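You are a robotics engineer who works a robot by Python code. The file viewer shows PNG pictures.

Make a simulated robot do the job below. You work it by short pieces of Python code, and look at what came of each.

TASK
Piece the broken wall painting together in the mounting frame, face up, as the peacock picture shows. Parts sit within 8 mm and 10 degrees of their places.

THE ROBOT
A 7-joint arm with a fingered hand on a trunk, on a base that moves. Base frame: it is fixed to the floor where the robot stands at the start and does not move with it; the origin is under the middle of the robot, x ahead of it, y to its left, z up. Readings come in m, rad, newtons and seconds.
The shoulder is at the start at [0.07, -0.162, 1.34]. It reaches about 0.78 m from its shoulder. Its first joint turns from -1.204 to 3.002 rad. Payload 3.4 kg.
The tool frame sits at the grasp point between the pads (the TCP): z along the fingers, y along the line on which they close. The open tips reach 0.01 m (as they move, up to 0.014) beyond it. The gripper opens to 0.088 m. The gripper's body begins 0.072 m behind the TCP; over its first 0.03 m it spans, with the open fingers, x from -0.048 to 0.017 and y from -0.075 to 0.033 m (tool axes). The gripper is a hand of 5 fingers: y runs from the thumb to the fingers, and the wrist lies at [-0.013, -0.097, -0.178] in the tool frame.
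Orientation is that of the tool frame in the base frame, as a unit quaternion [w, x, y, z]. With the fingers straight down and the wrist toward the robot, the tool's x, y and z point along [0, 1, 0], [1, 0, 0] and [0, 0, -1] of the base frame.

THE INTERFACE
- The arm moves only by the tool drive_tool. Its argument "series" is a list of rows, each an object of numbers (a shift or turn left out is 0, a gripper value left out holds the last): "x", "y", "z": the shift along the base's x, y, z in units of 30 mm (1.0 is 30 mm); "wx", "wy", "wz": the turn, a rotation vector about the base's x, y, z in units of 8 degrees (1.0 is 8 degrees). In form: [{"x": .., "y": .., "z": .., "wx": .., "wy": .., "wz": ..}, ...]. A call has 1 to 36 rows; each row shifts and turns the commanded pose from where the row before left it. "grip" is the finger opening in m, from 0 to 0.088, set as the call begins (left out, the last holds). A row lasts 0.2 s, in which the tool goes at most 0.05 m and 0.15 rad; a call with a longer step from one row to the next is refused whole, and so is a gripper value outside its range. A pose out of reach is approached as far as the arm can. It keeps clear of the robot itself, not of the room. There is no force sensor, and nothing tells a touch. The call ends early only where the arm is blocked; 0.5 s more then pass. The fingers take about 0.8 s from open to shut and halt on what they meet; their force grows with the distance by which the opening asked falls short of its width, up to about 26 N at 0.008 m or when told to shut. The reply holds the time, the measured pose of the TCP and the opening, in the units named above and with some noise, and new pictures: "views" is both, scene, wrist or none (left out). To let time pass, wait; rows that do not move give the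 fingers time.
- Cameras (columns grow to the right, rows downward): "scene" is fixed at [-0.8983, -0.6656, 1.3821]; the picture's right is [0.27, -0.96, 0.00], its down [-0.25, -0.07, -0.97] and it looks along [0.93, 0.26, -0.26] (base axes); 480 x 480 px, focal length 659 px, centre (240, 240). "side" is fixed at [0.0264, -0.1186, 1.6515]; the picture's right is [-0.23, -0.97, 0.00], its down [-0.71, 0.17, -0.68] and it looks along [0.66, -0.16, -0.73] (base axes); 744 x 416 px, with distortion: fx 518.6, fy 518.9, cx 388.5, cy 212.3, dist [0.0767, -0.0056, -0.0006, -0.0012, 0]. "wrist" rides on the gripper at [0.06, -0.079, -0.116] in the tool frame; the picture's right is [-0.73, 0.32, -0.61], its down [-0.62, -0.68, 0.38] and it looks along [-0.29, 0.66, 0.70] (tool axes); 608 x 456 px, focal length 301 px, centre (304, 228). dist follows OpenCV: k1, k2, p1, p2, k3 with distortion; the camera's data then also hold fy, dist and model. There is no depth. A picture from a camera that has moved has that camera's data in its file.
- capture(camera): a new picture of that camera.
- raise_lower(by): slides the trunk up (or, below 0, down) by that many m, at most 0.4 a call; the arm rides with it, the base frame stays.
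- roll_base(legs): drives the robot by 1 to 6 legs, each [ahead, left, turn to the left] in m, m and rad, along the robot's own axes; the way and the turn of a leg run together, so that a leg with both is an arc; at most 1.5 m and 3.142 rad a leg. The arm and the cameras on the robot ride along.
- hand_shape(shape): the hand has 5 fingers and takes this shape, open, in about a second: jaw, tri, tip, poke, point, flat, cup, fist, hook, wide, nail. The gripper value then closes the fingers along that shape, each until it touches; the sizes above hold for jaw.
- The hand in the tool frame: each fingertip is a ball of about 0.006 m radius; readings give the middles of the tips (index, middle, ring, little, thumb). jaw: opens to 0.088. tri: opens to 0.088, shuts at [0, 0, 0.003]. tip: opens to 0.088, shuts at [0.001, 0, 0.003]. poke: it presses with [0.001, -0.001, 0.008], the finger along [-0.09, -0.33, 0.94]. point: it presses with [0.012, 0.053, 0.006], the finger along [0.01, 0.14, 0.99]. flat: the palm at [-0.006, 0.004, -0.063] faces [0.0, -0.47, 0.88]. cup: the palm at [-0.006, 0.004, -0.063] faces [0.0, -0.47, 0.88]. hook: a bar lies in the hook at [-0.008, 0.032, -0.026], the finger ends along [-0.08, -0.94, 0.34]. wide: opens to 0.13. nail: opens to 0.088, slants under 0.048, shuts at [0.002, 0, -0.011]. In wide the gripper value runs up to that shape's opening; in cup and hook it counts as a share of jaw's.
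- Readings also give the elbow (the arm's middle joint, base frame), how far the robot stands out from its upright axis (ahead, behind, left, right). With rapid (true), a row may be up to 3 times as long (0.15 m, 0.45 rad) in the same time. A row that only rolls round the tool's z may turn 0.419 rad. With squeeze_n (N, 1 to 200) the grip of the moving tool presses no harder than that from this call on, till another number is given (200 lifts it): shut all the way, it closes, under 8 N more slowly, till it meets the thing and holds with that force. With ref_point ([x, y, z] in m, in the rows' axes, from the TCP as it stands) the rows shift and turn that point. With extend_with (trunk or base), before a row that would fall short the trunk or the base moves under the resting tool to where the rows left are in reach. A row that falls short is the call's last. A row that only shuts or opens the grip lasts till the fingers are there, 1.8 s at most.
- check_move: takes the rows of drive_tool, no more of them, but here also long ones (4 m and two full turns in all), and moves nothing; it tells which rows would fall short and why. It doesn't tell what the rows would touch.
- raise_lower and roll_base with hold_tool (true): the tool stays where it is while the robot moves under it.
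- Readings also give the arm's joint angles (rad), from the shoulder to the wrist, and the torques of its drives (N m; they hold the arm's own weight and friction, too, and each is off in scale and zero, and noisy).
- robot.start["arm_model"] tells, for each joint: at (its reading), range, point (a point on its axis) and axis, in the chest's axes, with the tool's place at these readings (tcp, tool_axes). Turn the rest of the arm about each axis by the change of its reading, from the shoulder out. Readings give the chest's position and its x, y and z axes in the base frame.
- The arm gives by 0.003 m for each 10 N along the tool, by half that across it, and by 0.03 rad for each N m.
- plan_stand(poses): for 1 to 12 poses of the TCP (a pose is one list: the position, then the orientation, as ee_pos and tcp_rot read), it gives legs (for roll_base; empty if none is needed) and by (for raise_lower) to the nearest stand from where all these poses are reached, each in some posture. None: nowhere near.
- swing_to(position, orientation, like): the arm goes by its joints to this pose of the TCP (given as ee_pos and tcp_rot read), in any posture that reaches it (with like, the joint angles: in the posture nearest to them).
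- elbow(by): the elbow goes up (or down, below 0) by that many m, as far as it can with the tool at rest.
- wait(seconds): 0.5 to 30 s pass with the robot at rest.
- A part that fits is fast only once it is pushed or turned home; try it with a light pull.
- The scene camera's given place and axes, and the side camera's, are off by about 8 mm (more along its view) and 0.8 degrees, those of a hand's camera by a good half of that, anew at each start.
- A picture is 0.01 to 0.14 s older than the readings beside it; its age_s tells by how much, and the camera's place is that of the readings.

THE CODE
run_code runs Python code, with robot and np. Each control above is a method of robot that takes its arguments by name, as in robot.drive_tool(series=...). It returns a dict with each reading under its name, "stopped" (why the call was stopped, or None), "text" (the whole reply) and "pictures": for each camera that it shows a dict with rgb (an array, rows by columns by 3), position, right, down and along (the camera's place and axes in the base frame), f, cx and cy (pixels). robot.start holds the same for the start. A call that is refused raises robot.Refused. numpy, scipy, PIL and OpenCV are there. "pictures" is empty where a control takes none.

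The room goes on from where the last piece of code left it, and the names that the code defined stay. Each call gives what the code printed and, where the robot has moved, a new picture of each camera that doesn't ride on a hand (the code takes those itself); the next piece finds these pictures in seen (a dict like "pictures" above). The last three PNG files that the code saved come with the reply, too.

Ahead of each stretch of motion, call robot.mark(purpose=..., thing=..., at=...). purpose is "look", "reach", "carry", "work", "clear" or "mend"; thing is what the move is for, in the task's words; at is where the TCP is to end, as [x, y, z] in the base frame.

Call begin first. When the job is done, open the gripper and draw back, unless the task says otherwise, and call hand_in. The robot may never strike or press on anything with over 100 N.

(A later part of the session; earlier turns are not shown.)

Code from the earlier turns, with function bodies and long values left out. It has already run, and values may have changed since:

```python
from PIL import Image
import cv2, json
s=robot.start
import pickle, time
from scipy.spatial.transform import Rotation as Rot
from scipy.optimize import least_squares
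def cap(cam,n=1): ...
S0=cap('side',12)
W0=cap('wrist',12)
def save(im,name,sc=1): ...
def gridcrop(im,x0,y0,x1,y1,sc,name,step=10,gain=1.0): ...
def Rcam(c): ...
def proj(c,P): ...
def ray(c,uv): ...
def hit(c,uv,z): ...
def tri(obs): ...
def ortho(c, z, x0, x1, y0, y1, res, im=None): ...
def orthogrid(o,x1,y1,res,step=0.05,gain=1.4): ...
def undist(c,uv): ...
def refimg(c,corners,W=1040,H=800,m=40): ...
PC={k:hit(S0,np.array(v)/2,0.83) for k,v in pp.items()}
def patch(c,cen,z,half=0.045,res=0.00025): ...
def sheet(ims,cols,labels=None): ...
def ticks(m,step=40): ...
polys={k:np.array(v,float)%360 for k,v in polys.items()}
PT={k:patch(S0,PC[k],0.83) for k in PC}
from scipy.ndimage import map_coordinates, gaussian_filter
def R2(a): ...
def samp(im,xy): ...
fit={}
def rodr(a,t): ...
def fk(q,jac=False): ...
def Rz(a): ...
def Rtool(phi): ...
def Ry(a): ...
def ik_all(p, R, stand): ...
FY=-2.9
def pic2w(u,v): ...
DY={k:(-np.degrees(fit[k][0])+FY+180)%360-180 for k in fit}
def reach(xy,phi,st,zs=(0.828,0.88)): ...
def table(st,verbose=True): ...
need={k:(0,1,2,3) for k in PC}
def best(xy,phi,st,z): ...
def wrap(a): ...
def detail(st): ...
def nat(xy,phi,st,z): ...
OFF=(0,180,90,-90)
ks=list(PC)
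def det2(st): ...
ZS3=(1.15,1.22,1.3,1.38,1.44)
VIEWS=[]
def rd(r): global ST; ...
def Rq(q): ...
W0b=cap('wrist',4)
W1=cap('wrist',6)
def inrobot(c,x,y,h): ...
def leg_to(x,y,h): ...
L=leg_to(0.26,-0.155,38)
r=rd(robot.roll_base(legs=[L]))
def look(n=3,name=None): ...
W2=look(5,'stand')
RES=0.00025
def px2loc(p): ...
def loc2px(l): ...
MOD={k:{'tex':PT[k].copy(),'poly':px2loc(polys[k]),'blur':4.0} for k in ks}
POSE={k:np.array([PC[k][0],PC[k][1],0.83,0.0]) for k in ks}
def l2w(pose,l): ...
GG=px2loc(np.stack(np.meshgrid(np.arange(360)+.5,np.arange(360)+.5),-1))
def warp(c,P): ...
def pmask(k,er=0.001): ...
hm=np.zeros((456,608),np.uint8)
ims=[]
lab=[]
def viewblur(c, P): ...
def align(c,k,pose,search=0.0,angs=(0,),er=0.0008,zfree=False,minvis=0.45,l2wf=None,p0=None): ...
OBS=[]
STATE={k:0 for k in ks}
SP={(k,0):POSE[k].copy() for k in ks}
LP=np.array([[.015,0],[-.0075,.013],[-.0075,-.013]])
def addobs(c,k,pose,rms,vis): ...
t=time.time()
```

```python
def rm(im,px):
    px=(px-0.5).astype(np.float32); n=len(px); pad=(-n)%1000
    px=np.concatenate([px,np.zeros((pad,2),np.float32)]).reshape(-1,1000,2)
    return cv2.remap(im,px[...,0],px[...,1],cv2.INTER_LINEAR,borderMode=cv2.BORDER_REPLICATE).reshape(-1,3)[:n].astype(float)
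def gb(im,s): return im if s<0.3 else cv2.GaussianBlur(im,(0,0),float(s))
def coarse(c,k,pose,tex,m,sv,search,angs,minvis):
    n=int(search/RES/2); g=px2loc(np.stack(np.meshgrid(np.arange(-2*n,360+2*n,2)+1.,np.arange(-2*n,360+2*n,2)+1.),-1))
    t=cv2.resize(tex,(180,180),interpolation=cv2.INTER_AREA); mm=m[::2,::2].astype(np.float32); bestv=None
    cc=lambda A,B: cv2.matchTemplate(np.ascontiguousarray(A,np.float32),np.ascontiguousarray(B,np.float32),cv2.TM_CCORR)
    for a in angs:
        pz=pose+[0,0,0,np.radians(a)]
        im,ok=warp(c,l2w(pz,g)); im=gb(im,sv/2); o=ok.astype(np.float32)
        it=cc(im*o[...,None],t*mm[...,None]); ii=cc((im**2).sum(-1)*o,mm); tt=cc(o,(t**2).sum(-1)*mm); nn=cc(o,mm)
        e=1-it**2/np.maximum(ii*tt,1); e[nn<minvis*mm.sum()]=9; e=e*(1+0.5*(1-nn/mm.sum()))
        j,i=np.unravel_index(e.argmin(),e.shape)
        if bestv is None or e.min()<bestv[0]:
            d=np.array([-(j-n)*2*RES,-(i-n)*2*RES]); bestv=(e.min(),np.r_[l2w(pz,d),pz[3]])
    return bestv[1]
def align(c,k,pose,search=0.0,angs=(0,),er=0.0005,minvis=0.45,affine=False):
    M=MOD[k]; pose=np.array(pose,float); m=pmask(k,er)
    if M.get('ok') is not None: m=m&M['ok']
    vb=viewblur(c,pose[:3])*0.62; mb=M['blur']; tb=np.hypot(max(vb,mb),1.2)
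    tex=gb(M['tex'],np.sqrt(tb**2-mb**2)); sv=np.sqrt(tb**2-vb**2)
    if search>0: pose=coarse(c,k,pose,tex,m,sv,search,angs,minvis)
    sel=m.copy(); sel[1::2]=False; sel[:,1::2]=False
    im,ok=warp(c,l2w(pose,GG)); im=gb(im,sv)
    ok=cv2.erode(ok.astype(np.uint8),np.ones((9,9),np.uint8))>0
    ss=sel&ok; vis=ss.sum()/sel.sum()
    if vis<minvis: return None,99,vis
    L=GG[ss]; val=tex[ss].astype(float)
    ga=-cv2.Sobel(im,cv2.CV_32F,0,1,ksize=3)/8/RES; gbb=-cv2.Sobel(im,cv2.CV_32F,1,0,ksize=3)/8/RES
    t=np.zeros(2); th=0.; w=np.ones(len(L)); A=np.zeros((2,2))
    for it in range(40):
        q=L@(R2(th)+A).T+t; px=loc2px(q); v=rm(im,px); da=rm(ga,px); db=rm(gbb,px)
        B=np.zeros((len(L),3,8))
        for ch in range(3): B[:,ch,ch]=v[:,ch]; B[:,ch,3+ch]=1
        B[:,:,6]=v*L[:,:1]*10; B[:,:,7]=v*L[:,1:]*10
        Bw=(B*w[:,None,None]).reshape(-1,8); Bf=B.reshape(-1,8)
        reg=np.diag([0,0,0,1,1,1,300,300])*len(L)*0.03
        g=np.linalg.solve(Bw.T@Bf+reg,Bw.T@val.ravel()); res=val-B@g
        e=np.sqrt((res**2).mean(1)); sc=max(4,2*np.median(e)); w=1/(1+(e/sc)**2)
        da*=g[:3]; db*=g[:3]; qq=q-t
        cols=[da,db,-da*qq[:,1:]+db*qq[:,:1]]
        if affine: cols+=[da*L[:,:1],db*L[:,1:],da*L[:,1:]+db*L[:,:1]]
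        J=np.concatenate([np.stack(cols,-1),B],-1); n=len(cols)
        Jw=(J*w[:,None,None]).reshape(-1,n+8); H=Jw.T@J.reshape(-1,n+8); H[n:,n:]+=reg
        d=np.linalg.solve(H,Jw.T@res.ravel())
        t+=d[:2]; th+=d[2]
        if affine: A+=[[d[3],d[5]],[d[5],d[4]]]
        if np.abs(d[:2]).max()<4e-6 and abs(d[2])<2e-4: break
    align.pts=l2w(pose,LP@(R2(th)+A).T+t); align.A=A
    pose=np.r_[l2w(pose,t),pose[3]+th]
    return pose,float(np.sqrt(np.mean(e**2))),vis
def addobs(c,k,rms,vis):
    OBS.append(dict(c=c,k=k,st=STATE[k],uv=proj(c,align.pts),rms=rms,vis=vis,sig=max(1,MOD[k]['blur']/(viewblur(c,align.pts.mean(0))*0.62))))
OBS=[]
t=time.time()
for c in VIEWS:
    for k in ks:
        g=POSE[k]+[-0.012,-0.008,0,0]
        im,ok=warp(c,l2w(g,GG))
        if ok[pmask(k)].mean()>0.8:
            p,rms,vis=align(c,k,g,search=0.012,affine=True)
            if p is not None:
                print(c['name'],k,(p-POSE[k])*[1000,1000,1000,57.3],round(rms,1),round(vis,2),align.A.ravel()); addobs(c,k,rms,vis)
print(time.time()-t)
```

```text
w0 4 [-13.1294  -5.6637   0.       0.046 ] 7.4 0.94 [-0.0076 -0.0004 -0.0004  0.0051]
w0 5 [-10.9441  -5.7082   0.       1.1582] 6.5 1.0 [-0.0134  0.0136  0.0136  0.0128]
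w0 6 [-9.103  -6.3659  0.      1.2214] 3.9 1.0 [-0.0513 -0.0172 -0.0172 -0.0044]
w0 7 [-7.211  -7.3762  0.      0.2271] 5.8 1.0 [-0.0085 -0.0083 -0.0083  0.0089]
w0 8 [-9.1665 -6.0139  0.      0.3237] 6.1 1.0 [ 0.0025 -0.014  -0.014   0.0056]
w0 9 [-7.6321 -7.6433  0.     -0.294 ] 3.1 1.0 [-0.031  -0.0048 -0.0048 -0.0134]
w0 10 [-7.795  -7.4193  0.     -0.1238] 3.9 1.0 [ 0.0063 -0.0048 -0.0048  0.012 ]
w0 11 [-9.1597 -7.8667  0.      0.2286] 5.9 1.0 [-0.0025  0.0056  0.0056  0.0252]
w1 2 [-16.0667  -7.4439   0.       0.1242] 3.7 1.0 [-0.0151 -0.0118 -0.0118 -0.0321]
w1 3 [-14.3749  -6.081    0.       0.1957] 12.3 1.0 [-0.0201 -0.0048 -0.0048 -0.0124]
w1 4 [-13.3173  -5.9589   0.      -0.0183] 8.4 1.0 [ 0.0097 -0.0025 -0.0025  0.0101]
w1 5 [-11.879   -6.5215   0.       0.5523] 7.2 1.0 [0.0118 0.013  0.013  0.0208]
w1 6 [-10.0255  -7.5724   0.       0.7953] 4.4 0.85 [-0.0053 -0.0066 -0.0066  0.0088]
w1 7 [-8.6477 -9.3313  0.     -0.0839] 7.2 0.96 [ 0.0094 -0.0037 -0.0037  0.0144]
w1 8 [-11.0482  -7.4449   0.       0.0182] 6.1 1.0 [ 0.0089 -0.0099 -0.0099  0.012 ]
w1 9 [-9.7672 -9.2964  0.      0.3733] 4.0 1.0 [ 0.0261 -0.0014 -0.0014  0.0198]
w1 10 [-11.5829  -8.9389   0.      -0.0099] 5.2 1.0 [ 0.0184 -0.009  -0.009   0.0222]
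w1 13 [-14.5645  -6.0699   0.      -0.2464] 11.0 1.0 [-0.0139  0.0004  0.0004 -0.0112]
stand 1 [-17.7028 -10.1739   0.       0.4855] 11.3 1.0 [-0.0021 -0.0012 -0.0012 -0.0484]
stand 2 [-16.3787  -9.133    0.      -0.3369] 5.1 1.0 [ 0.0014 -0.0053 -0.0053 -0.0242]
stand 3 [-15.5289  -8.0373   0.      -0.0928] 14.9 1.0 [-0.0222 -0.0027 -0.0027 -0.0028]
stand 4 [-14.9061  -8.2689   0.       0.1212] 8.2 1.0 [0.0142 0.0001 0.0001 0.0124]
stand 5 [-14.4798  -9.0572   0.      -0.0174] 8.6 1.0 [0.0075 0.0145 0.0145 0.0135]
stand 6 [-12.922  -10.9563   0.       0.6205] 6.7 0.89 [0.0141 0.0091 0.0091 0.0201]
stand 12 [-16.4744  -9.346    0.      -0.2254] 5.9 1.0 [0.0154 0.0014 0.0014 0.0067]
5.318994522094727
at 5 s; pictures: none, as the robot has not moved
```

```python
from scipy.sparse import lil_matrix
S0['name']='side'
for k in ks: OBS.append(dict(c=S0,k=k,st=0,uv=proj(S0,l2w(SP[(k,0)],LP)),rms=0,vis=1,sig=1))
for c in VIEWS+[S0]: c['raw']=(np.array(c['position']),Rcam(c))
HE=np.zeros(6); SE=np.zeros(6); ZZ={'table':0.83,'frame':0.838}; ZK={kk:'table' for kk in SP}
def setcam(c,e,n=np.zeros(6)):
    p,R=c['raw']; R2_=Rot.from_rotvec(e[3:]+n[3:]).as_matrix()@R
    c['position']=p+R.T@(e[:3]+n[:3]); c['right'],c['down'],c['along']=R2_
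def BA(obs=None,pn=0.0004,rn=0.001,verbose=True):
    global HE,SE
    obs=obs or OBS
    vs=[]
    for o in obs:
        if not any(o['c'] is v for v in vs): vs.append(o['c'])
    vi={id(v):i for i,v in enumerate(vs)}
    keys=sorted({(o['k'],o['st']) for o in obs}); ki={k:i for i,k in enumerate(keys)}
    nv=len(vs); o1=14; o2=o1+6*nv
    x0=np.r_[HE,SE,ZZ['table'],ZZ['frame'],np.concatenate([v.get('n',np.zeros(6)) for v in vs]),np.concatenate([SP[k][[0,1,3]] for k in keys])]
    def f(x):
        for i,v in enumerate(vs): setcam(v,x[6:12] if v is S0 else x[:6],x[o1+6*i:o1+6*i+6])
        out=[]
        for o in obs:
            kk=(o['k'],o['st']); p=x[o2+3*ki[kk]:o2+3*ki[kk]+3]; z=x[12] if ZK[kk]=='table' else x[13]
            out.append(((proj(o['c'],l2w(np.array([p[0],p[1],z,p[2]]),LP))-o['uv'])/(0.25*o['sig'])).ravel())
        out+=[x[:3]/0.004,x[3:6]/0.007,x[6:9]/0.008,x[9:12]/0.012,[(x[13]-x[12]-0.008)/0.01],(x[o1:o2].reshape(-1,6)/([pn]*3+[rn]*3)).ravel()]
        return np.concatenate(out)
    r0=f(x0); S=lil_matrix((len(r0),len(x0)),dtype=int)
    for j,o in enumerate(obs):
        S[6*j:6*j+6,:14]=1; i=vi[id(o['c'])]; S[6*j:6*j+6,o1+6*i:o1+6*i+6]=1; i=ki[(o['k'],o['st'])]; S[6*j:6*j+6,o2+3*i:o2+3*i+3]=1
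    b=6*len(obs); S[b:b+13,:14]=1
    for i in range(6*nv): S[b+13+i,o1+i]=1
    from scipy.optimize._numdiff import approx_derivative
    x=x0.copy()
    for it in range(5):
        r=f(x); J=approx_derivative(f,x,method='2-point',abs_step=1e-6,sparsity=S).toarray()
        w=np.ones(len(r)); w[:b]=1/(1+(r[:b]/(3 if it else 30))**2)
        H=J.T@(J*w[:,None]); d=-np.linalg.solve(H,J.T@(w*r)); x+=d
        if it>0 and np.abs(d).max()<3e-5: break
    r=f(x); sd=np.sqrt(np.diag(np.linalg.inv(H)))
    HE=x[:6].copy(); SE=x[6:12].copy(); ZZ['table']=x[12]; ZZ['frame']=x[13]
    for i,v in enumerate(vs): v['n']=x[o1+6*i:o1+6*i+6].copy()
    for kk in keys:
        p=x[o2+3*ki[kk]:o2+3*ki[kk]+3]; SP[kk]=np.array([p[0],p[1],ZZ[ZK[kk]],p[2]])
        if kk[1]==STATE[kk[0]]: POSE[kk[0]]=SP[kk].copy()
    if verbose:
        print('rms',np.sqrt(np.mean(r[:b]**2)),'HE',HE*1000,'sd',sd[:6]*1000); print('SE',SE*1000,'z',x[12:14],sd[12:14])
        for v in vs[-8:]: print(v['name'],v['n']*1000)
BA()
for k in ks: print(k,POSE[k])
```

```text
rms 0.3050543671570609 HE [ 3.6916  3.2006  2.8322 -4.4969  1.9749 -6.718 ] sd [2.836  2.7506 3.3055 2.651  2.0515 2.9001]
SE [ 4.3538  1.7432 -7.023   2.1117 -6.7547  2.3654] z [0.8333 0.8413] [0.0038 0.0107]
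w0 [-0.1913  0.1389  0.0504  0.6122  0.2792 -0.0894]
w1 [ 0.0484  0.0573  0.1457  0.2794 -0.0919  0.0556]
stand [ 0.1799 -0.1642 -0.1678 -0.9834 -0.1471 -0.1033]
side [ 0.0109  0.0044 -0.0176  0.0147 -0.0469  0.0164]
1 [ 0.9438  0.0514  0.8333 -0.0041]
2 [ 0.9379 -0.0512  0.8333 -0.0094]
3 [ 0.8779 -0.137   0.8333  0.0002]
4 [ 0.8657 -0.2331  0.8333 -0.0013]
5 [ 0.8449 -0.3523  0.8333  0.0059]
6 [ 0.8877 -0.4782  0.8333  0.006 ]
7 [ 0.9019 -0.5765  0.8333 -0.0054]
8 [ 0.7943 -0.4554  0.8333 -0.0045]
9 [ 0.7765 -0.5607  0.8333 -0.0013]
10 [ 0.6518 -0.5557  0.8333 -0.004 ]
11 [ 0.4961 -0.5528  0.8333 -0.001 ]
12 [ 0.8528  0.023   0.8333 -0.0052]
13 [ 0.7225 -0.0963  0.8333 -0.0042]
14 [ 0.7104  0.0304  0.8333 -0.0014]
15 [ 0.6202 -0.0945  0.8333 -0.0012]
16 [ 0.6161 -0.0095  0.8333 -0.0014]
17 [ 0.6037  0.0943  0.8333 -0.0017]
18 [ 0.5247 -0.0156  0.8333 -0.0015]
19 [ 0.5199 -0.1366  0.8333 -0.0013]
20 [ 0.5037  0.0938  0.8333 -0.0019]
at 5 s; pictures: none, as the robot has not moved
```

```python
def tipsw(c): return c['tcp']+c['tips']@c['R'].T
def drawtips(c,x0,y0,x1,y1,sc,name,gain=2.0,tw=None):
    im=cv2.resize(np.clip(c['rgb'][y0:y1,x0:x1]*gain,0,255).astype(np.uint8),None,fx=sc,fy=sc,interpolation=cv2.INTER_CUBIC)
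    tw=tipsw(c) if tw is None else tw
    for P in tw[[0,1,4]]:
        d=P-c['position']; d/=np.linalg.norm(d); a=np.cross(d,[0,0,1]); a/=np.linalg.norm(a); b=np.cross(d,a)
        th=np.linspace(0,2*np.pi,24)[:,None]; uv=(proj(c,P+0.006*(np.cos(th)*a+np.sin(th)*b))-[x0,y0])*sc
        for u in uv: cv2.circle(im,tuple(int(x) for x in u),1,(0,255,0),-1)
        print((proj(c,P)),(proj(c,P)-[x0,y0])*sc)
    Image.fromarray(im).save(name)
drawtips(W2,300,185,400,260,10,'a.png'); drawtips(W2,235,350,335,440,10,'b.png',1.4)
```

```text
[311.5415 207.3014] [115.4154 223.0142]
[327.2507 222.3307] [272.5068 373.3069]
[247.668  386.5006] [-523.3196 2015.0057]
[311.5415 207.3014] [  765.4154 -1426.9858]
[327.2507 222.3307] [  922.5068 -1276.6931]
[247.668  386.5006] [126.6804 365.0057]
at 5 s; pictures: a.png, b.png
```

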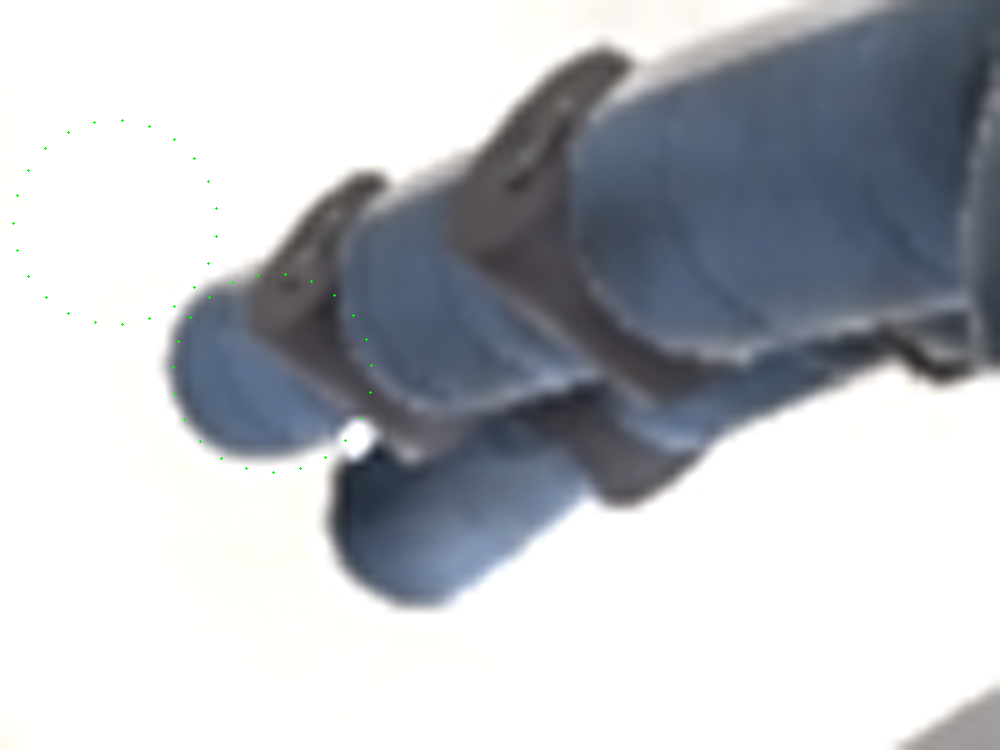

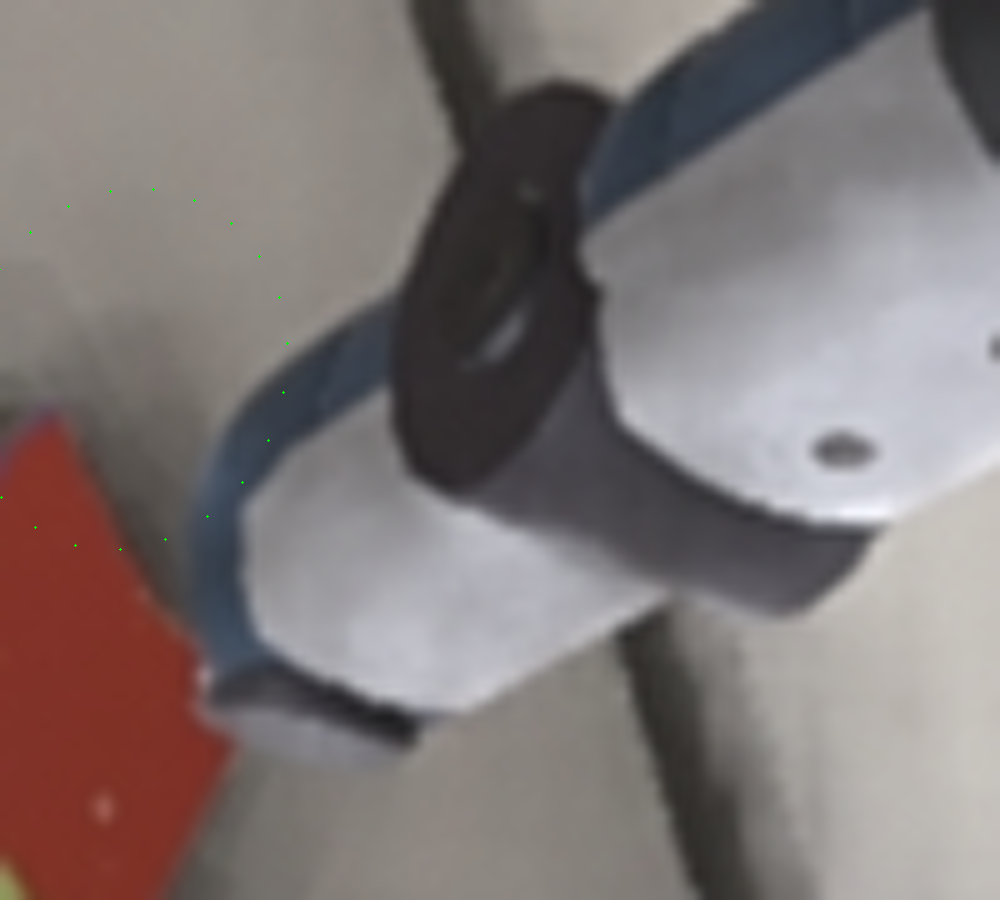

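```python
for k in ks: PC[k]=POSE[k][:3].copy()
FC=np.array([0.600,-0.352])
TG={k:pic2w(*fit[k][1:3]) for k in fit}
STAND=(0.2651,-0.1564,38.1)
det2(STAND)
```

```text
(0.2651, -0.1564, 38.1) (1.15, 1.2, 1.25, 1.3, 1.35, 1.4, 1.45)
 1 *   -2->   0  45.....  ......2
 2 *    1-> 180  4567...  2334455
 2 *   91-> -90  4......  .....12
 3 *  -12->   0  223457.  ......2
 3 *   77->  90  7788...  .....14
 4 *  -43-> 180  .12345.  2123332
 4 *   46-> -90  899999.  ...1123
 5    -39->   0  323456.  ...2345
 5 *   50->  90  88999..  .1.2478
 6     27-> 180  718....  2223333
 6 *  -62->  90  44567..  43..257
 7 *  -15->  90  539....  .1...23
 8 *   24->   0  531269.  22...25
 8 *  -65-> -90  233345.  ...1123
 9 *  -69-> 180  441468.  112222.
 9 *   21-> -90  4323...  ....112
10 * -113->   0  .1.1235  ..13457
10 *   66-> 180  3211...  211333.
10    -23->  90  11...25  45.2698
11 *  101->   0  .1.....  .....23
11 *  -78-> 180  .....13  11.2233
11 * -168->  90  ....123  331.145
12    -33-> 180  1122...  4133554
12 *   56-> -90  78999..  ...1123
13 *   70->   0  3457999  ....123
13 * -109-> 180  ..1111.  .135555
13    160->  90  23333..  ....134
13    -19-> -90  ....123  .....12
14    -10->   0  1..1224  ....123
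14    169-> 180  2222...  23.3444
14 *   79->  90  5679998  22..135
15 *   86->   0  .235799  .....13
15 *  -93-> 180  ...1122  12.1333
15 *  176->  90  3444444  121..25
15 *   -3-> -90  .....23  ......1
16 * -165->   0  223333.  11..135
16 *   14-> 180  ....134  .11222.
16    -75->  90  ....11.  431.36.
16    104-> -90  2457999  ....113
17 *   45->   0  2122456  ...2356
17 *  135->  90  667776.  23..368
18    -58->   0  11....1  ......2
18    121-> 180  1235799  .1..223
18 *   31->  90  ....124  121..34
18 * -148-> -90  3333333  ......1
19 *   99->   0  ..13579  ...1345
19 *  -80-> 180  ....1.1  .134666
19 * -170->  90  1234455  ....246
19 *    9-> -90  .....12  ....112
20   -137->   0  22221..  .....13
20     42-> 180  ....123  .1.122.
20 *  132-> -90  4567875  .....12
at 5 s; pictures: none, as the robot has not moved
```

```python
TP={k:np.array([(100-fit[k][2])/1000,(130-fit[k][1])/1000,-fit[k][0]]) for k in ks}   # piece pose in frame coords
def phi_of(R): return np.degrees(np.arctan2(R[1,1],R[0,1]))
CMD={'p':np.array(ST['ee_pos']),'phi':phi_of(Rq(ST['tcp_rot']))}
from scipy.interpolate import PchipInterpolator
def rows_for(way,v=0.03,w=7.5,start=None,tilt=True):
    """way: list of (x,y,z,phi); smooth path from the present pose through them"""
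    if start is None:
        R=Rq(ST['tcp_rot']); ph=phi_of(R); ph=CMD['phi']+wrap(ph-CMD['phi']); start=np.r_[ST['ee_pos'],ph]
        e=Rot.from_matrix(Rtool(ph)@R.T).as_rotvec()
    else: e=np.zeros(3)
    P=np.array([start]+[list(a) for a in way],float)
    seg=np.maximum(np.linalg.norm(np.diff(P[:,:3],axis=0),axis=1)/v,np.abs(np.diff(P[:,3]))/w)+1e-6
    sN=np.r_[0,np.cumsum(seg)]; f=PchipInterpolator(sN,P) if len(P)>2 else (lambda x:P[0]+np.outer(x/sN[-1],P[1]-P[0]))
    n=max(1,int(np.ceil(sN[-1]+ (1 if sN[-1]>2 else 0))))
    while True:
        wt=np.ones(n)
        if n>2: wt[0]=wt[-1]=0.5
        Q=f(np.r_[0,np.cumsum(wt)]/wt.sum()*sN[-1]); D=np.diff(Q,axis=0)
        if np.linalg.norm(D[:,:3],axis=1).max()<0.048 and np.abs(D[:,3]).max()<8.4: break
        n+=1
    rows=[dict(x=float(d[0]/.03),y=float(d[1]/.03),z=float(d[2]/.03),wz=float(d[3]/8)) for d in D]
    return rows,e
def go(way,v=0.03,w=7.5,grip=None,check=True,fix=False,quiet=False,**kw):
    rows,e=rows_for(way,v,w)
    if fix:
        rows[-1]['wx']=float(np.degrees(e[0])/8); rows[-1]['wy']=float(np.degrees(e[1])/8)
    if check:
        for i in range(0,1):
            t=robot.check_move(series=rows[:36])['text']
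            if not t.startswith('every row is in reach'): print('CHECK:',t); return False
    for i in range(0,len(rows),36):
        a=dict(kw); 
        if grip is not None and i==0: a['grip']=float(grip)
        rd(robot.drive_tool(series=rows[i:i+36],**a))
    CMD['phi']=way[-1][3]; CMD['p']=np.array(way[-1][:3])
    if not quiet: status()
    return True
def status():
    R=Rq(ST['tcp_rot']); ph=phi_of(R)
    print('t',ST['time_s'],'pos',ST['ee_pos'],'err mm',np.round((np.array(ST['ee_pos'])-CMD['p'])*1000,1),'phi %.1f'%ph,'tilt',np.round(np.degrees(R[:2,2]),2),'grip',ST['grip_width'],'stopped',ST['stopped'],'\n   q',ST['joint angles'],'elbow',ST['elbow'],'chest z',ST['chest position'][2],'tips',[ST['fingertips'][i] for i in(0,1,4)])
robot.mark(purpose='reach',thing='fragment with the column and the tail eyes',at=[0.845,-0.352,0.836])
go([(0.845,-0.352,0.93,50)],grip=0.07)
print(ST['text'])
c=look(4,'h5'); c['raw']=(np.array(c['position']),Rcam(c))
print(c['R'].T@(c['position']-c['tcp']), (Rcam(c)@c['R']).ravel())
save(c['rgb']*1.4,'a.png',2)
```

```text
t 8.4 pos [0.8435, -0.3494, 0.9327] err mm [-1.5  2.6  2.7] phi 49.9 tilt [0.08 0.22] grip 0.0707 stopped None 
   q [2.845, 2.363, -2.555, 1.381, 1.281, -1.11, -0.867] elbow [0.5265, -0.4427, 1.1334] chest z 1.3396 tips [[0.007, 0.0411, 0.0045], [-0.007, 0.0409, 0.0035], [0.0002, -0.0411, 0.0028]]
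time_s: 8.4
ee_pos: [0.8435, -0.3494, 0.9327]
tcp_rot: [0.0, 0.343, 0.939, 0.002]
grip_width: 0.0707
shape: tri
fingertips: [[0.007, 0.0411, 0.0045], [-0.007, 0.0409, 0.0035], [-0.0207, -0.0059, -0.0475], [-0.0305, -0.007, -0.0516], [0.0002, -0.0411, 0.0028]]
joint angles: [2.845, 2.363, -2.555, 1.381, 1.281, -1.11, -0.867]
joint torques: [2.35, -9.42, 4.0, 3.54, 0.4, 0.24, 0.04]
elbow: [0.5265, -0.4427, 1.1334]
joints allow a turn about the tool's z of: [0.873, -0.175]
trunk travel left (down, up): [-0.826, 0.114]
robot x, y, heading: [0.2596, -0.1542, 0.669]
stands out: [0.4, 0.261, 0.261, 0.599]
chest position: [0.2627, -0.1563, 1.3396]
chest axes: [[0.7871, 0.6168, 0.0004], [-0.6168, 0.7871, 0.0025], [0.0013, -0.0022, 1.0]]
[ 0.0611 -0.0805 -0.1163] [-0.7246  0.323  -0.6088 -0.6247 -0.6809  0.3822 -0.2912  0.6573  0.6951]
at 8 s; pictures: scene, side, a.png
```

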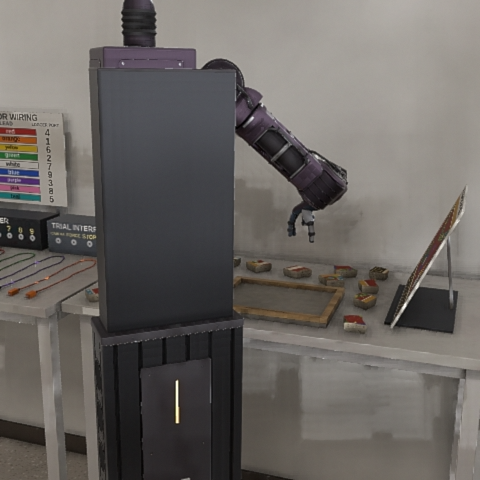

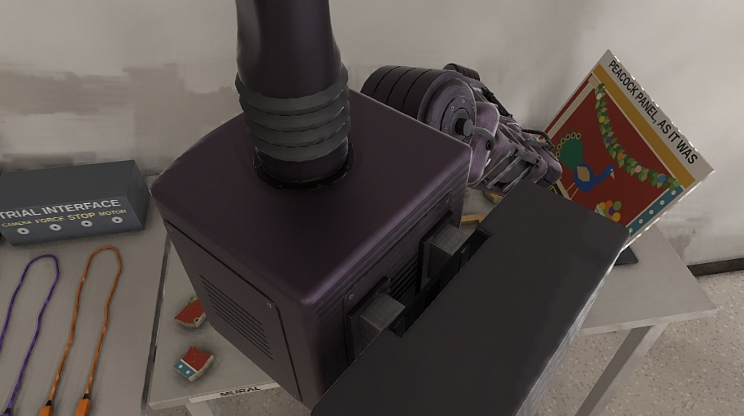

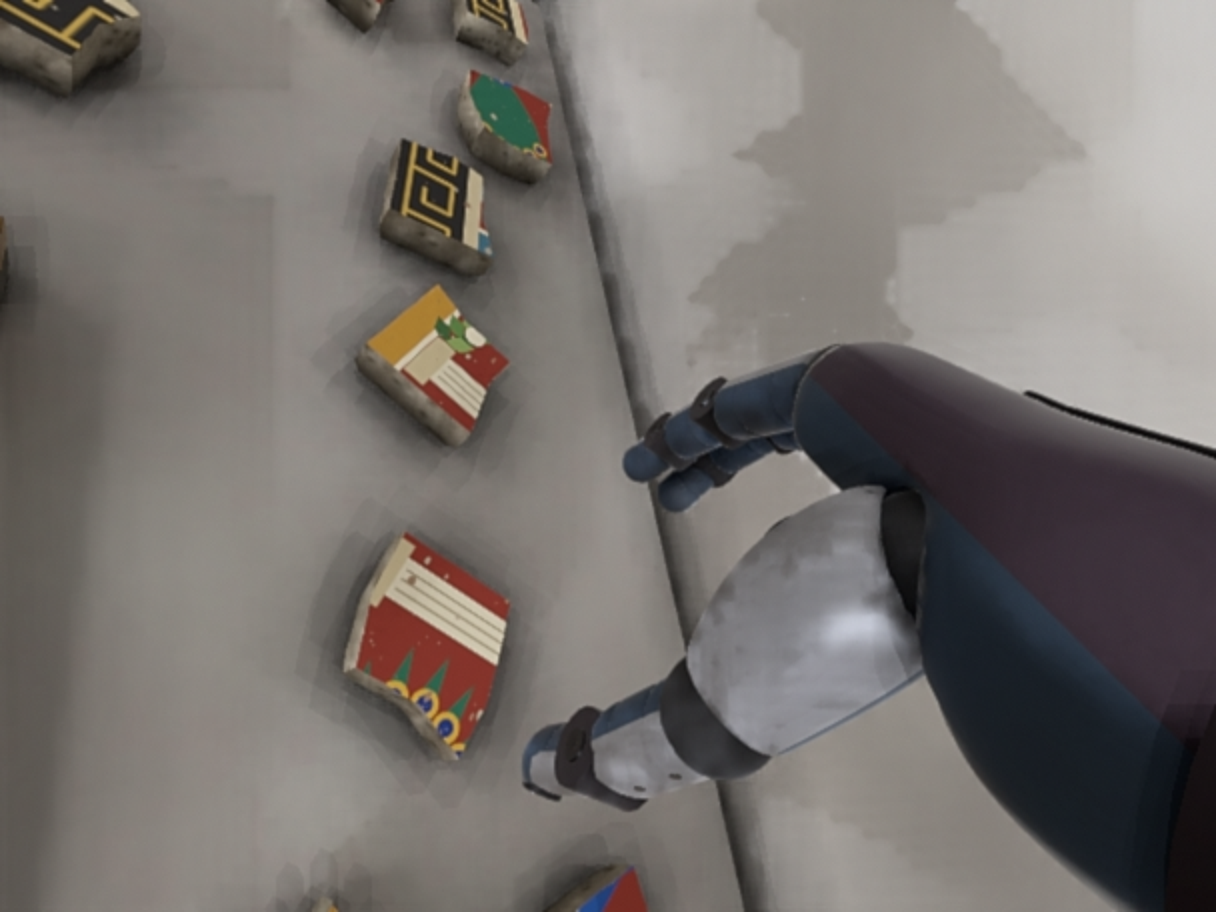

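```python
r=rd(robot.wait(seconds=0.5)); status()
c2=robot.capture(camera='wrist'); print(c2.keys()); c2=c2['pictures']['wrist']; print(c2['position']-c['position'])
R=Rq(ST['tcp_rot']); print(R.T@(c2['position']-ST['ee_pos']), ST['chest position'],ST['chest axes'])
def fkw(q):
    p,R,J,ps=fk(np.array(q),True); C=np.array(ST['chest axes']).T; o=np.array(ST['chest position'])
    return C@p+o,C@R,ps@C.T+o
print(fkw(ST['joint angles'])[0],ST['ee_pos'])
rr=ik_all(np.array(ST['ee_pos']),R,STAND+(1.3396,))
for q,e,m,ps in zip(*rr[:4]):
    if m>-0.05: print(round(np.degrees(ps)),q,e,round(m,2))
```

```text
t 8.9 pos [0.8435, -0.3494, 0.9326] err mm [-1.5  2.6  2.6] phi 49.9 tilt [0.08 0.22] grip 0.0707 stopped None 
   q [2.845, 2.365, -2.555, 1.381, 1.283, -1.11, -0.867] elbow [0.5269, -0.4395, 1.1311] chest z 1.3396 tips [[0.007, 0.0411, 0.0045], [-0.007, 0.0409, 0.0035], [0.0002, -0.0411, 0.0028]]
dict_keys(['stopped', 'text', 'taken', 'pictures'])
[ 0.      0.0001 -0.0001]
[ 0.0611 -0.0804 -0.1163] [0.2628, -0.1562, 1.3396] [[0.7871, 0.6168, 0.0003], [-0.6168, 0.7871, 0.0025], [0.0013, -0.0022, 1.0]]
[ 0.8409 -0.3472  0.9344] [0.8435, -0.3494, 0.9326]
24 [-0.0309  0.5424  0.8685  1.3657  0.9386 -1.4398 -1.0498] [ 0.5363 -0.3709  1.0861] -0.03
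33 [-0.1107  0.6042  0.7839  1.3657  1.0437 -1.3506 -0.9905] [ 0.5313 -0.3926  1.0964] 0.06
42 [-0.1874  0.6714  0.7016  1.3657  1.1457 -1.2559 -0.9399] [ 0.5286 -0.4131  1.1095] 0.16
51 [-0.2611  0.7433  0.6216  1.3657  1.2463 -1.1567 -0.8982] [ 0.5283 -0.432   1.1251] 0.26
60 [-0.3317  0.8195  0.5434  1.3657  1.3473 -1.0541 -0.8659] [ 0.5305 -0.4488  1.1428] 0.36
69 [-0.3993  0.8993  0.4667  1.3657  1.4511 -0.9491 -0.8443] [ 0.535  -0.4631  1.1622] 0.46
78 [-0.4636  0.9823  0.3907  1.3657  1.561  -0.8428 -0.8355] [ 0.5417 -0.4745  1.1829] 0.57
87 [-0.5242  1.0679  0.3146  1.3657  1.6818 -0.7363 -0.8431] [ 0.5506 -0.4828  1.2042] 0.63
96 [-0.5802  1.1556  0.2369  1.3657  1.8207 -0.6315 -0.8734] [ 0.5613 -0.4877  1.2257] 0.57
105 [-0.6292  1.245   0.1546  1.3657  1.9895 -0.5308 -0.937 ] [ 0.5736 -0.4891  1.2468] 0.52
114 [-0.6646  1.3357  0.0607  1.3657  2.207  -0.4386 -1.0522] [ 0.5872 -0.487   1.2671] 0.49
123 [-0.6625  1.4268 -0.0693  1.3657  2.5003 -0.3627 -1.2451] [ 0.6018 -0.4814  1.286 ] 0.36
132 [-0.4404  1.5158 -0.4185  1.3657  2.889  -0.3161 -1.5346] [ 0.617  -0.4725  1.3031] -0.03
24 [-0.0309  0.5424  0.8685  1.3657 -2.203   1.4398  2.0918] [ 0.5363 -0.3709  1.0861] -0.03
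33 [-0.1107  0.6042  0.7839  1.3657 -2.0979  1.3506  2.1511] [ 0.5313 -0.3926  1.0964] 0.06
42 [-0.1874  0.6714  0.7016  1.3657 -1.9958  1.2559  2.2017] [ 0.5286 -0.4131  1.1095] 0.16
51 [-0.2611  0.7433  0.6216  1.3657 -1.8953  1.1567  2.2434] [ 0.5283 -0.432   1.1251] 0.26
60 [-0.3317  0.8195  0.5434  1.3657 -1.7943  1.0541  2.2757] [ 0.5305 -0.4488  1.1428] 0.36
69 [-0.3993  0.8993  0.4667  1.3657 -1.6905  0.9491  2.2973] [ 0.535  -0.4631  1.1622] 0.46
78 [-0.4636  0.9823  0.3907  1.3657 -1.5806  0.8428  2.3061] [ 0.5417 -0.4745  1.1829] 0.57
87 [-0.5242  1.0679  0.3146  1.3657 -1.4598  0.7363  2.2985] [ 0.5506 -0.4828  1.2042] 0.63
96 [-0.5802  1.1556  0.2369  1.3657 -1.3208  0.6315  2.2682] [ 0.5613 -0.4877  1.2257] 0.57
105 [-0.6292  1.245   0.1546  1.3657 -1.1521  0.5308  2.2046] [ 0.5736 -0.4891  1.2468] 0.52
114 [-0.6646  1.3357  0.0607  1.3657 -0.9346  0.4386  2.0894] [ 0.5872 -0.487   1.2671] 0.49
123 [-0.6625  1.4268 -0.0693  1.3657 -0.6413  0.3627  1.8965] [ 0.6018 -0.4814  1.286 ] 0.49
132 [-0.4404  1.5158 -0.4185  1.3657 -0.2526  0.3161  1.607 ] [ 0.617  -0.4725  1.3031] 0.71
42 [ 2.9542  2.4702 -2.44    1.3657  1.1457 -1.2559 -0.9399] [ 0.5286 -0.4131  1.1095] 0.01
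51 [ 2.8805  2.3982 -2.52    1.3657  1.2463 -1.1567 -0.8982] [ 0.5283 -0.432   1.1251] 0.05
60 [ 2.8099  2.3221 -2.5982  1.3657  1.3473 -1.0541 -0.8659] [ 0.5305 -0.4488  1.1428] -0.03
42 [ 2.9542  2.4702 -2.44    1.3657 -1.9958  1.2559  2.2017] [ 0.5286 -0.4131  1.1095] 0.01
51 [ 2.8805  2.3982 -2.52    1.3657 -1.8953  1.1567  2.2434] [ 0.5283 -0.432   1.1251] 0.05
60 [ 2.8099  2.3221 -2.5982  1.3657 -1.7943  1.0541  2.2757] [ 0.5305 -0.4488  1.1428] -0.03
at 9 s; pictures: scene, side
```

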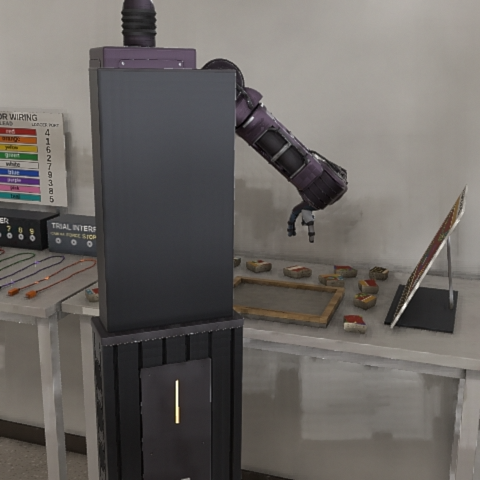

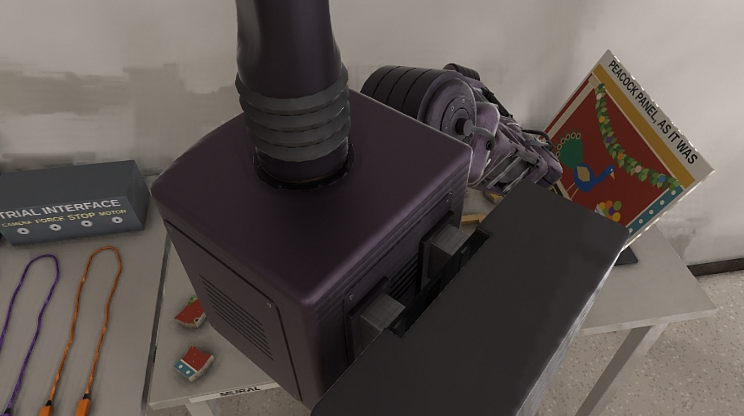

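```python
qn=np.array(ST['joint angles'])
def sim(qa,qb,n=11):
    for t in np.linspace(0,1,n):
        p,R,ps=fkw(qa+(qb-qa)*t); print('%.1f'%t,'tcp',p,'wrist',ps[5],'elbow',ps[3],'z axis',R[:,2])
def sols(p,phi,z=None):
    rr=ik_all(np.array(p),Rtool(phi),STAND+(z or ST['chest position'][2],))
    return [(round(np.degrees(ps)),q,m) for q,e,m,ps in zip(*rr[:4]) if m>0.05]
sim(qn,np.array([-0.5242,1.0679,0.3146,1.3657,1.6818,-0.7363,-0.8431]))
for x in sols((0.62,-0.25,0.98),90): print(x)
rows,_=rows_for([(0.845,-0.352,0.835,50)]); print(robot.check_move(series=rows)['text'])
rows,_=rows_for([(0.845,-0.352,0.835,50),(0.845,-0.352,0.9,50),(0.58,-0.247,0.9,87),(0.58,-0.247,0.84,87)]); print(robot.check_move(series=rows)['text'])
```

```text
0.0 tcp [ 0.8409 -0.3472  0.9344] wrist [ 0.7876 -0.4298  1.1119] elbow [ 0.526  -0.4401  1.1326] z axis [ 0.0027  0.0026 -1.    ]
0.1 tcp [ 0.8383 -0.4771  0.9918] wrist [ 0.7662 -0.5169  1.1773] elbow [ 0.505  -0.4933  1.1892] z axis [ 0.049  -0.1896 -0.9806]
0.2 tcp [ 0.8546 -0.5473  1.0783] wrist [ 0.7661 -0.5513  1.2609] elbow [ 0.5054 -0.5215  1.2541] z axis [ 0.1221 -0.3654 -0.9228]
0.3 tcp [ 0.8901 -0.5525  1.1589] wrist [ 0.7872 -0.537   1.3331] elbow [ 0.5258 -0.5258  1.3114] z axis [ 0.218  -0.4811 -0.8492]
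0.4 tcp [ 0.9327 -0.5054  1.2054] wrist [ 0.8199 -0.4895  1.3734] elbow [ 0.5595 -0.5119  1.3486] z axis [ 0.3172 -0.5136 -0.7973]
0.5 tcp [ 0.9655 -0.4301  1.2063] wrist [ 0.8519 -0.4294  1.3745] elbow [ 0.5965 -0.4885  1.3589] z axis [ 0.3865 -0.4679 -0.7948]
0.6 tcp [ 0.9766 -0.3532  1.1681] wrist [ 0.8732 -0.3762  1.3412] elbow [ 0.6262 -0.4651  1.3428] z axis [ 0.3946 -0.3699 -0.8411]
0.7 tcp [ 0.9635 -0.2959  1.1068] wrist [ 0.8788 -0.3442  1.2849] elbow [ 0.6394 -0.4496  1.3071] z axis [ 0.3318 -0.2509 -0.9094]
0.8 tcp [ 0.9322 -0.2721  1.0393] wrist [ 0.8669 -0.3416  1.2185] elbow [ 0.6307 -0.4473  1.2631] z axis [ 0.2184 -0.1363 -0.9663]
0.9 tcp [ 0.89   -0.2889  0.9778] wrist [ 0.8368 -0.3717  1.1553] elbow [ 0.5991 -0.4593  1.2244] z axis [ 0.0951 -0.0447 -0.9945]
1.0 tcp [ 0.8409 -0.3489  0.9323] wrist [ 0.7882 -0.4322  1.1098] elbow [ 0.5483 -0.4825  1.2039] z axis [ 0.0002  0.0054 -1.    ]
(69, array([-0.7997,  0.6029,  0.6386,  2.2431,  1.3768, -1.2867, -0.9912]), np.float64(0.12697274540129366))
(78, array([-0.8957,  0.7087,  0.6093,  2.2431,  1.4144, -1.1392, -0.9633]), np.float64(0.256218093914927))
(87, array([-0.9974,  0.8163,  0.5918,  2.2431,  1.4502, -0.9909, -0.9397]), np.float64(0.1544736189153375))
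(69, array([-0.7997,  0.6029,  0.6386,  2.2431, -1.7648,  1.2867,  2.1504]), np.float64(0.12697274540129344))
(78, array([-0.8957,  0.7087,  0.6093,  2.2431, -1.7272,  1.1392,  2.1783]), np.float64(0.256218093914927))
(87, array([-0.9974,  0.8163,  0.5918,  2.2431, -1.6914,  0.9909,  2.2019]), np.float64(0.1544736189153375))
(114, array([ 1.7328,  2.0048, -2.4698,  2.2431,  1.5644, -0.5427, -0.899 ]), np.float64(0.09584232557512395))
(123, array([ 1.4999,  1.9076, -2.3415,  2.2431,  1.6178, -0.3929, -0.9057]), np.float64(0.22414406510198814))
(132, array([ 1.1425,  1.8283, -2.087 ,  2.2431,  1.7067, -0.2437, -0.9494]), np.float64(0.2702116130786396))
(114, array([ 1.7328,  2.0048, -2.4698,  2.2431, -1.5772,  0.5427,  2.2426]), np.float64(0.09584232557512395))
(123, array([ 1.4999,  1.9076, -2.3415,  2.2431, -1.5238,  0.3929,  2.2359]), np.float64(0.22414406510198814))
(132, array([ 1.1425,  1.8283, -2.087 ,  2.2431, -1.4349,  0.2437,  2.1922]), np.float64(0.2702116130786396))
would fall short: row 3, 4, 5 (row 3: joint 1, 3 at its end (1 is at the shoulder); short by 0.019 m and 0.0 rad; another posture of the arm reaches the last pose; with extend_with the robot looks for a place from which the rows are in reach)
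fingertips at the last pose, as now bent (base frame): [[0.866, -0.317, 0.831], [0.877, -0.326, 0.831], [0.858, -0.371, 0.881], [0.865, -0.378, 0.886], [0.819, -0.384, 0.831]]
would fall short: row 2, 3, 14, 15, 16, 17, 18 (row 2: joint 1, 3 at its end (1 is at the shoulder); short by 0.028 m and 0.0 rad; another posture of the arm reaches the last pose; with extend_with the robot looks for a place from which the rows are in reach)
fingertips at the last pose, as now bent (base frame): [[0.575, -0.207, 0.836], [0.589, -0.207, 0.836], [0.601, -0.255, 0.887], [0.611, -0.257, 0.892], [0.578, -0.289, 0.837]]
at 9 s; pictures: scene, side
```

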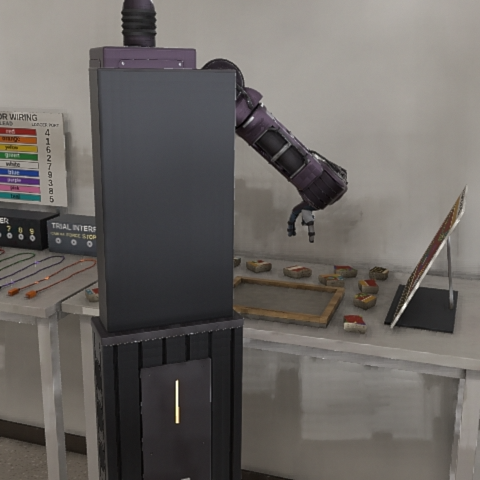

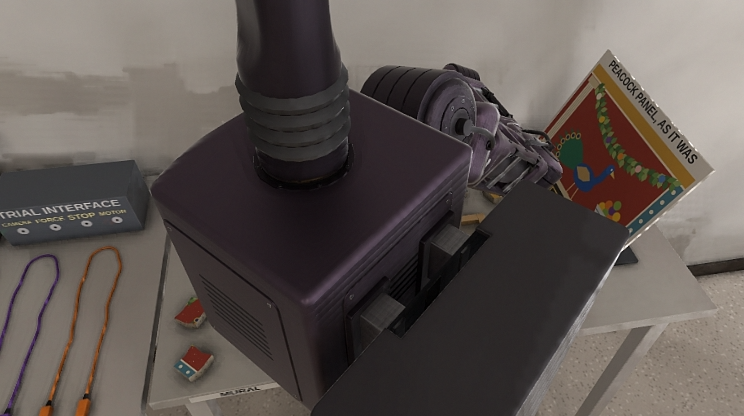

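```python
PSI=np.radians(np.arange(0,151,7.5))
def nat(xy,phi,st,z,full=False):
    r=ik_all(np.array([xy[0],xy[1],z]),Rtool(phi),st)
    if r is None or r[4]>0.562: return (-1,None) if full else -1
    m=r[2].copy(); m[r[0][:,1]>1.5]=-1
    return (m.max(),r[0][m.argmax()]) if full else m.max()
det2(STAND)
out=[]
for bx in (0.22,0.265,0.31):
  for by in (-0.24,-0.2,-0.156,-0.11):
    if np.hypot(0.48-bx,0.095-by)<0.3: continue
    for h in (0,10,20,30,38):
        st=(bx,by,h); m={}
        for k in ks:
            m[k]=max(min(max(nat(PC[k],FY+OFF[i]-DY[k],st+(z,),0.835) for z in ZS3),max(nat(TG[k],FY+OFF[i],st+(z,),0.845) for z in ZS3[1:])) for i in need[k])
        w=sorted((round(float(v),2),k) for k,v in m.items())
        out.append((round(sum(x[0] for x in w[1:5]),2),st,w[:6]))
out.sort(key=lambda x:-x[0])
for x in out[:20]: print(x)
```

```text
(0.2651, -0.1564, 38.1) (1.15, 1.2, 1.25, 1.3, 1.35, 1.4, 1.45)
 1 *   -2->   0  45.....  .....12
 2 *    1-> 180  4567...  ..25566
 2 *   91-> -90  4......  ....123
 3 *  -12->   0  234457.  .....12
 3 *   77->  90  7788...  ....124
 4 *  -43-> 180  .12345.  .133443
 4 *   46-> -90  899999.  ...1223
 5    -39->   0  124556.  ...2345
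 5 *   50->  90  45999..  .124689
 5 * -129-> -90  ...1...  ....112
 6     27-> 180  468....  1.13454
 6 *  -62->  90  13567..  .122378
 7 *  -15->  90  569....  ...1234
 8 *   24->   0  345699.  1334556
 8 *  -65-> -90  ..2445.  ..12344
 9 *  -69-> 180  .12568.  ...334.
 9 *   21-> -90  2345...  ...1234
10 * -113->   0  ...1456  ..24567
10 *   66-> 180  ..12...  .12344.
10    -23->  90  2345567  1233998
11 *  101->   0  ....1..  .112345
11 *  -78-> 180  ....124  ..14444
11 * -168->  90  ....144  ..12256
11 *   11-> -90  ....24.  .1.1123
12    -33-> 180  1122...  .134455
12 *   56-> -90  78999..  ....122
13 *   70->   0  3457999  ....124
13 * -109-> 180  ...111.  ..35677
13    160->  90  23343..  ..12246
13    -19-> -90  ....123  .....12
14    -10->   0  ..11224  ....124
14    169-> 180  2222...  .1.5666
14 *   79->  90  5679998  ..12246
15 *   86->   0  .235799  ....123
15 *  -93-> 180  .111112  ...2555
15 *  176->  90  3344454  ...1236
15 *   -3-> -90  ....124  .....12
16 * -165->   0  333333.  1234456
16 *   14-> 180  ....134  ..1333.
16    -75->  90  ...1.1.  .11256.
16    104-> -90  2457999  1..1334
17 *   45->   0  2222456  ..13456
17 *  135->  90  677776.  1123799
17 *  -44-> -90  1......  ....123
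18    -58->   0  1.....1  ....124
18    121-> 180  1235799  ....444
18 *   31->  90  ...1345  ...1234
18 * -148-> -90  3333333  ....111
19 *   99->   0  ..13579  ...1345
19 *  -80-> 180  ....111  .134667
19 * -170->  90  1244556  ..12578
19 *    9-> -90  ....134  .....12
20   -137->   0  22221..  1222345
20     42-> 180  1...123  ...343.
20 *  132-> -90  4567875  ...1233
(1.41, (0.265, -0.156, 30), [(0.25, 12), (0.3, 1), (0.36, 16), (0.37, 9), (0.38, 20), (0.39, 4)])
(1.4, (0.265, -0.156, 38), [(0.22, 1), (0.28, 12), (0.37, 16), (0.37, 20), (0.38, 3), (0.38, 13)])
(1.34, (0.265, -0.2, 38), [(0.23, 1), (0.27, 12), (0.34, 20), (0.36, 16), (0.37, 3), (0.43, 9)])
(1.3, (0.22, -0.156, 38), [(-1.0, 1), (0.27, 16), (0.31, 12), (0.32, 4), (0.4, 9), (0.42, 11)])
(1.3, (0.22, -0.11, 38), [(-1.0, 7), (0.3, 9), (0.3, 16), (0.33, 12), (0.37, 1), (0.37, 4)])
(1.3, (0.31, -0.156, 20), [(0.19, 12), (0.31, 1), (0.32, 16), (0.32, 20), (0.35, 18), (0.38, 4)])
(1.23, (0.22, -0.2, 38), [(-1.0, 1), (0.25, 12), (0.27, 16), (0.32, 4), (0.39, 9), (0.42, 20)])
(1.2, (0.265, -0.2, 30), [(-1.0, 1), (0.19, 12), (0.32, 16), (0.34, 18), (0.35, 4), (0.36, 9)])
(1.19, (0.22, -0.24, 38), [(-1.0, 1), (0.26, 12), (0.28, 4), (0.32, 9), (0.33, 16), (0.41, 20)])
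(1.16, (0.31, -0.156, 30), [(0.19, 12), (0.2, 1), (0.29, 20), (0.3, 13), (0.37, 3), (0.38, 16)])
(1.15, (0.265, -0.24, 30), [(-1.0, 1), (0.2, 12), (0.29, 18), (0.3, 20), (0.36, 4), (0.37, 16)])
(1.13, (0.265, -0.24, 38), [(-1.0, 1), (0.23, 12), (0.24, 18), (0.32, 16), (0.34, 20), (0.38, 3)])
(1.12, (0.22, -0.156, 30), [(-1.0, 1), (0.23, 16), (0.25, 12), (0.28, 4), (0.36, 9), (0.42, 11)])
(1.08, (0.22, -0.2, 30), [(-1.0, 1), (0.24, 16), (0.25, 4), (0.26, 12), (0.33, 9), (0.41, 20)])
(1.07, (0.265, -0.2, 20), [(-1.0, 1), (0.19, 12), (0.28, 16), (0.29, 4), (0.31, 18), (0.32, 9)])
(1.05, (0.265, -0.156, 20), [(-1.0, 1), (0.18, 12), (0.28, 16), (0.29, 4), (0.3, 9), (0.34, 20)])
(0.99, (0.265, -0.24, 20), [(-1.0, 1), (0.18, 12), (0.26, 20), (0.27, 16), (0.28, 4), (0.3, 9)])
(0.98, (0.22, -0.156, 20), [(-1.0, 1), (0.17, 16), (0.22, 12), (0.26, 4), (0.33, 9), (0.41, 2)])
(0.95, (0.31, -0.156, 38), [(0.13, 1), (0.19, 13), (0.21, 20), (0.24, 12), (0.31, 3), (0.34, 7)])
(0.93, (0.31, -0.156, 10), [(-1.0, 1), (0.11, 12), (0.24, 18), (0.29, 9), (0.29, 20), (0.3, 4)])
at 9 s; pictures: none, as the robot has not moved
```

```python
for p,ph in (((0.71,0.03,0.95),79),((0.52,-0.137,0.97),99),((0.794,-0.455,0.95),24),((0.72,-0.096,0.95),70)):
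    m,q=nat(p,ph,STAND+(1.3396,),p[2],True)
    if q[5]>0: q=q.copy(); q[4]=(q[4]+2*np.pi)%(2*np.pi)-np.pi; q[5]*=-1; q[6]=(q[6]+2*np.pi)%(2*np.pi)-np.pi
    print(p,ph,m,q); sim(qn,q,9)
```

```text
(0.71, 0.03, 0.95) 79 0.6819257787217459 [ 0.9144  0.9248 -1.4555  1.8313  0.8412 -0.6625  0.3808]
0.0 tcp [ 0.8409 -0.3472  0.9344] wrist [ 0.7876 -0.4298  1.1119] elbow [ 0.526  -0.4401  1.1326] z axis [ 0.0027  0.0026 -1.    ]
0.1 tcp [ 0.8592 -0.4323  0.9916] wrist [ 0.7889 -0.4683  1.1786] elbow [ 0.5271 -0.4845  1.1891] z axis [ 0.0463 -0.2154 -0.9754]
0.2 tcp [ 0.889  -0.4616  1.0582] wrist [ 0.8027 -0.4621  1.2419] elbow [ 0.5437 -0.5045  1.2482] z axis [ 0.1168 -0.3867 -0.9148]
0.4 tcp [ 0.9236 -0.4342  1.1091] wrist [ 0.8224 -0.4176  1.2843] elbow [ 0.5737 -0.5008  1.2981] z axis [ 0.2108 -0.4864 -0.8479]
0.5 tcp [ 0.9488 -0.3608  1.1264] wrist [ 0.8377 -0.347   1.2957] elbow [ 0.6121 -0.4771  1.3292] z axis [ 0.307  -0.5018 -0.8087]
0.6 tcp [ 0.9475 -0.2592  1.1049] wrist [ 0.8377 -0.265   1.2756] elbow [ 0.6509 -0.4394  1.3354] z axis [ 0.3682 -0.4375 -0.8204]
0.8 tcp [ 0.9067 -0.15    1.0542] wrist [ 0.8152 -0.1852  1.2319] elbow [ 0.6816 -0.3952  1.3155] z axis [ 0.352  -0.3137 -0.8818]
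0.9 tcp [ 0.8234 -0.0502  0.9946] wrist [ 0.7682 -0.1177  1.1779] elbow [ 0.6962 -0.3516  1.2729] z axis [ 0.2284 -0.1592 -0.9605]
1.0 tcp [0.7072 0.0303 0.9496] wrist [ 0.7016 -0.0674  1.1275] elbow [ 0.6891 -0.3146  1.215 ] z axis [-0.0019  0.0008 -1.    ]
Traceback (most recent call last):
  File "code31", line 4, in <module>
    if q[5]>0: q=q.copy(); q[4]=(q[4]+2*np.pi)%(2*np.pi)-np.pi; q[5]*=-1; q[6]=(q[6]+2*np.pi)%(2*np.pi)-np.pi
       ~^^^
TypeError: 'NoneType' object is not subscriptable
at 9 s; pictures: none, as the robot has not moved
```

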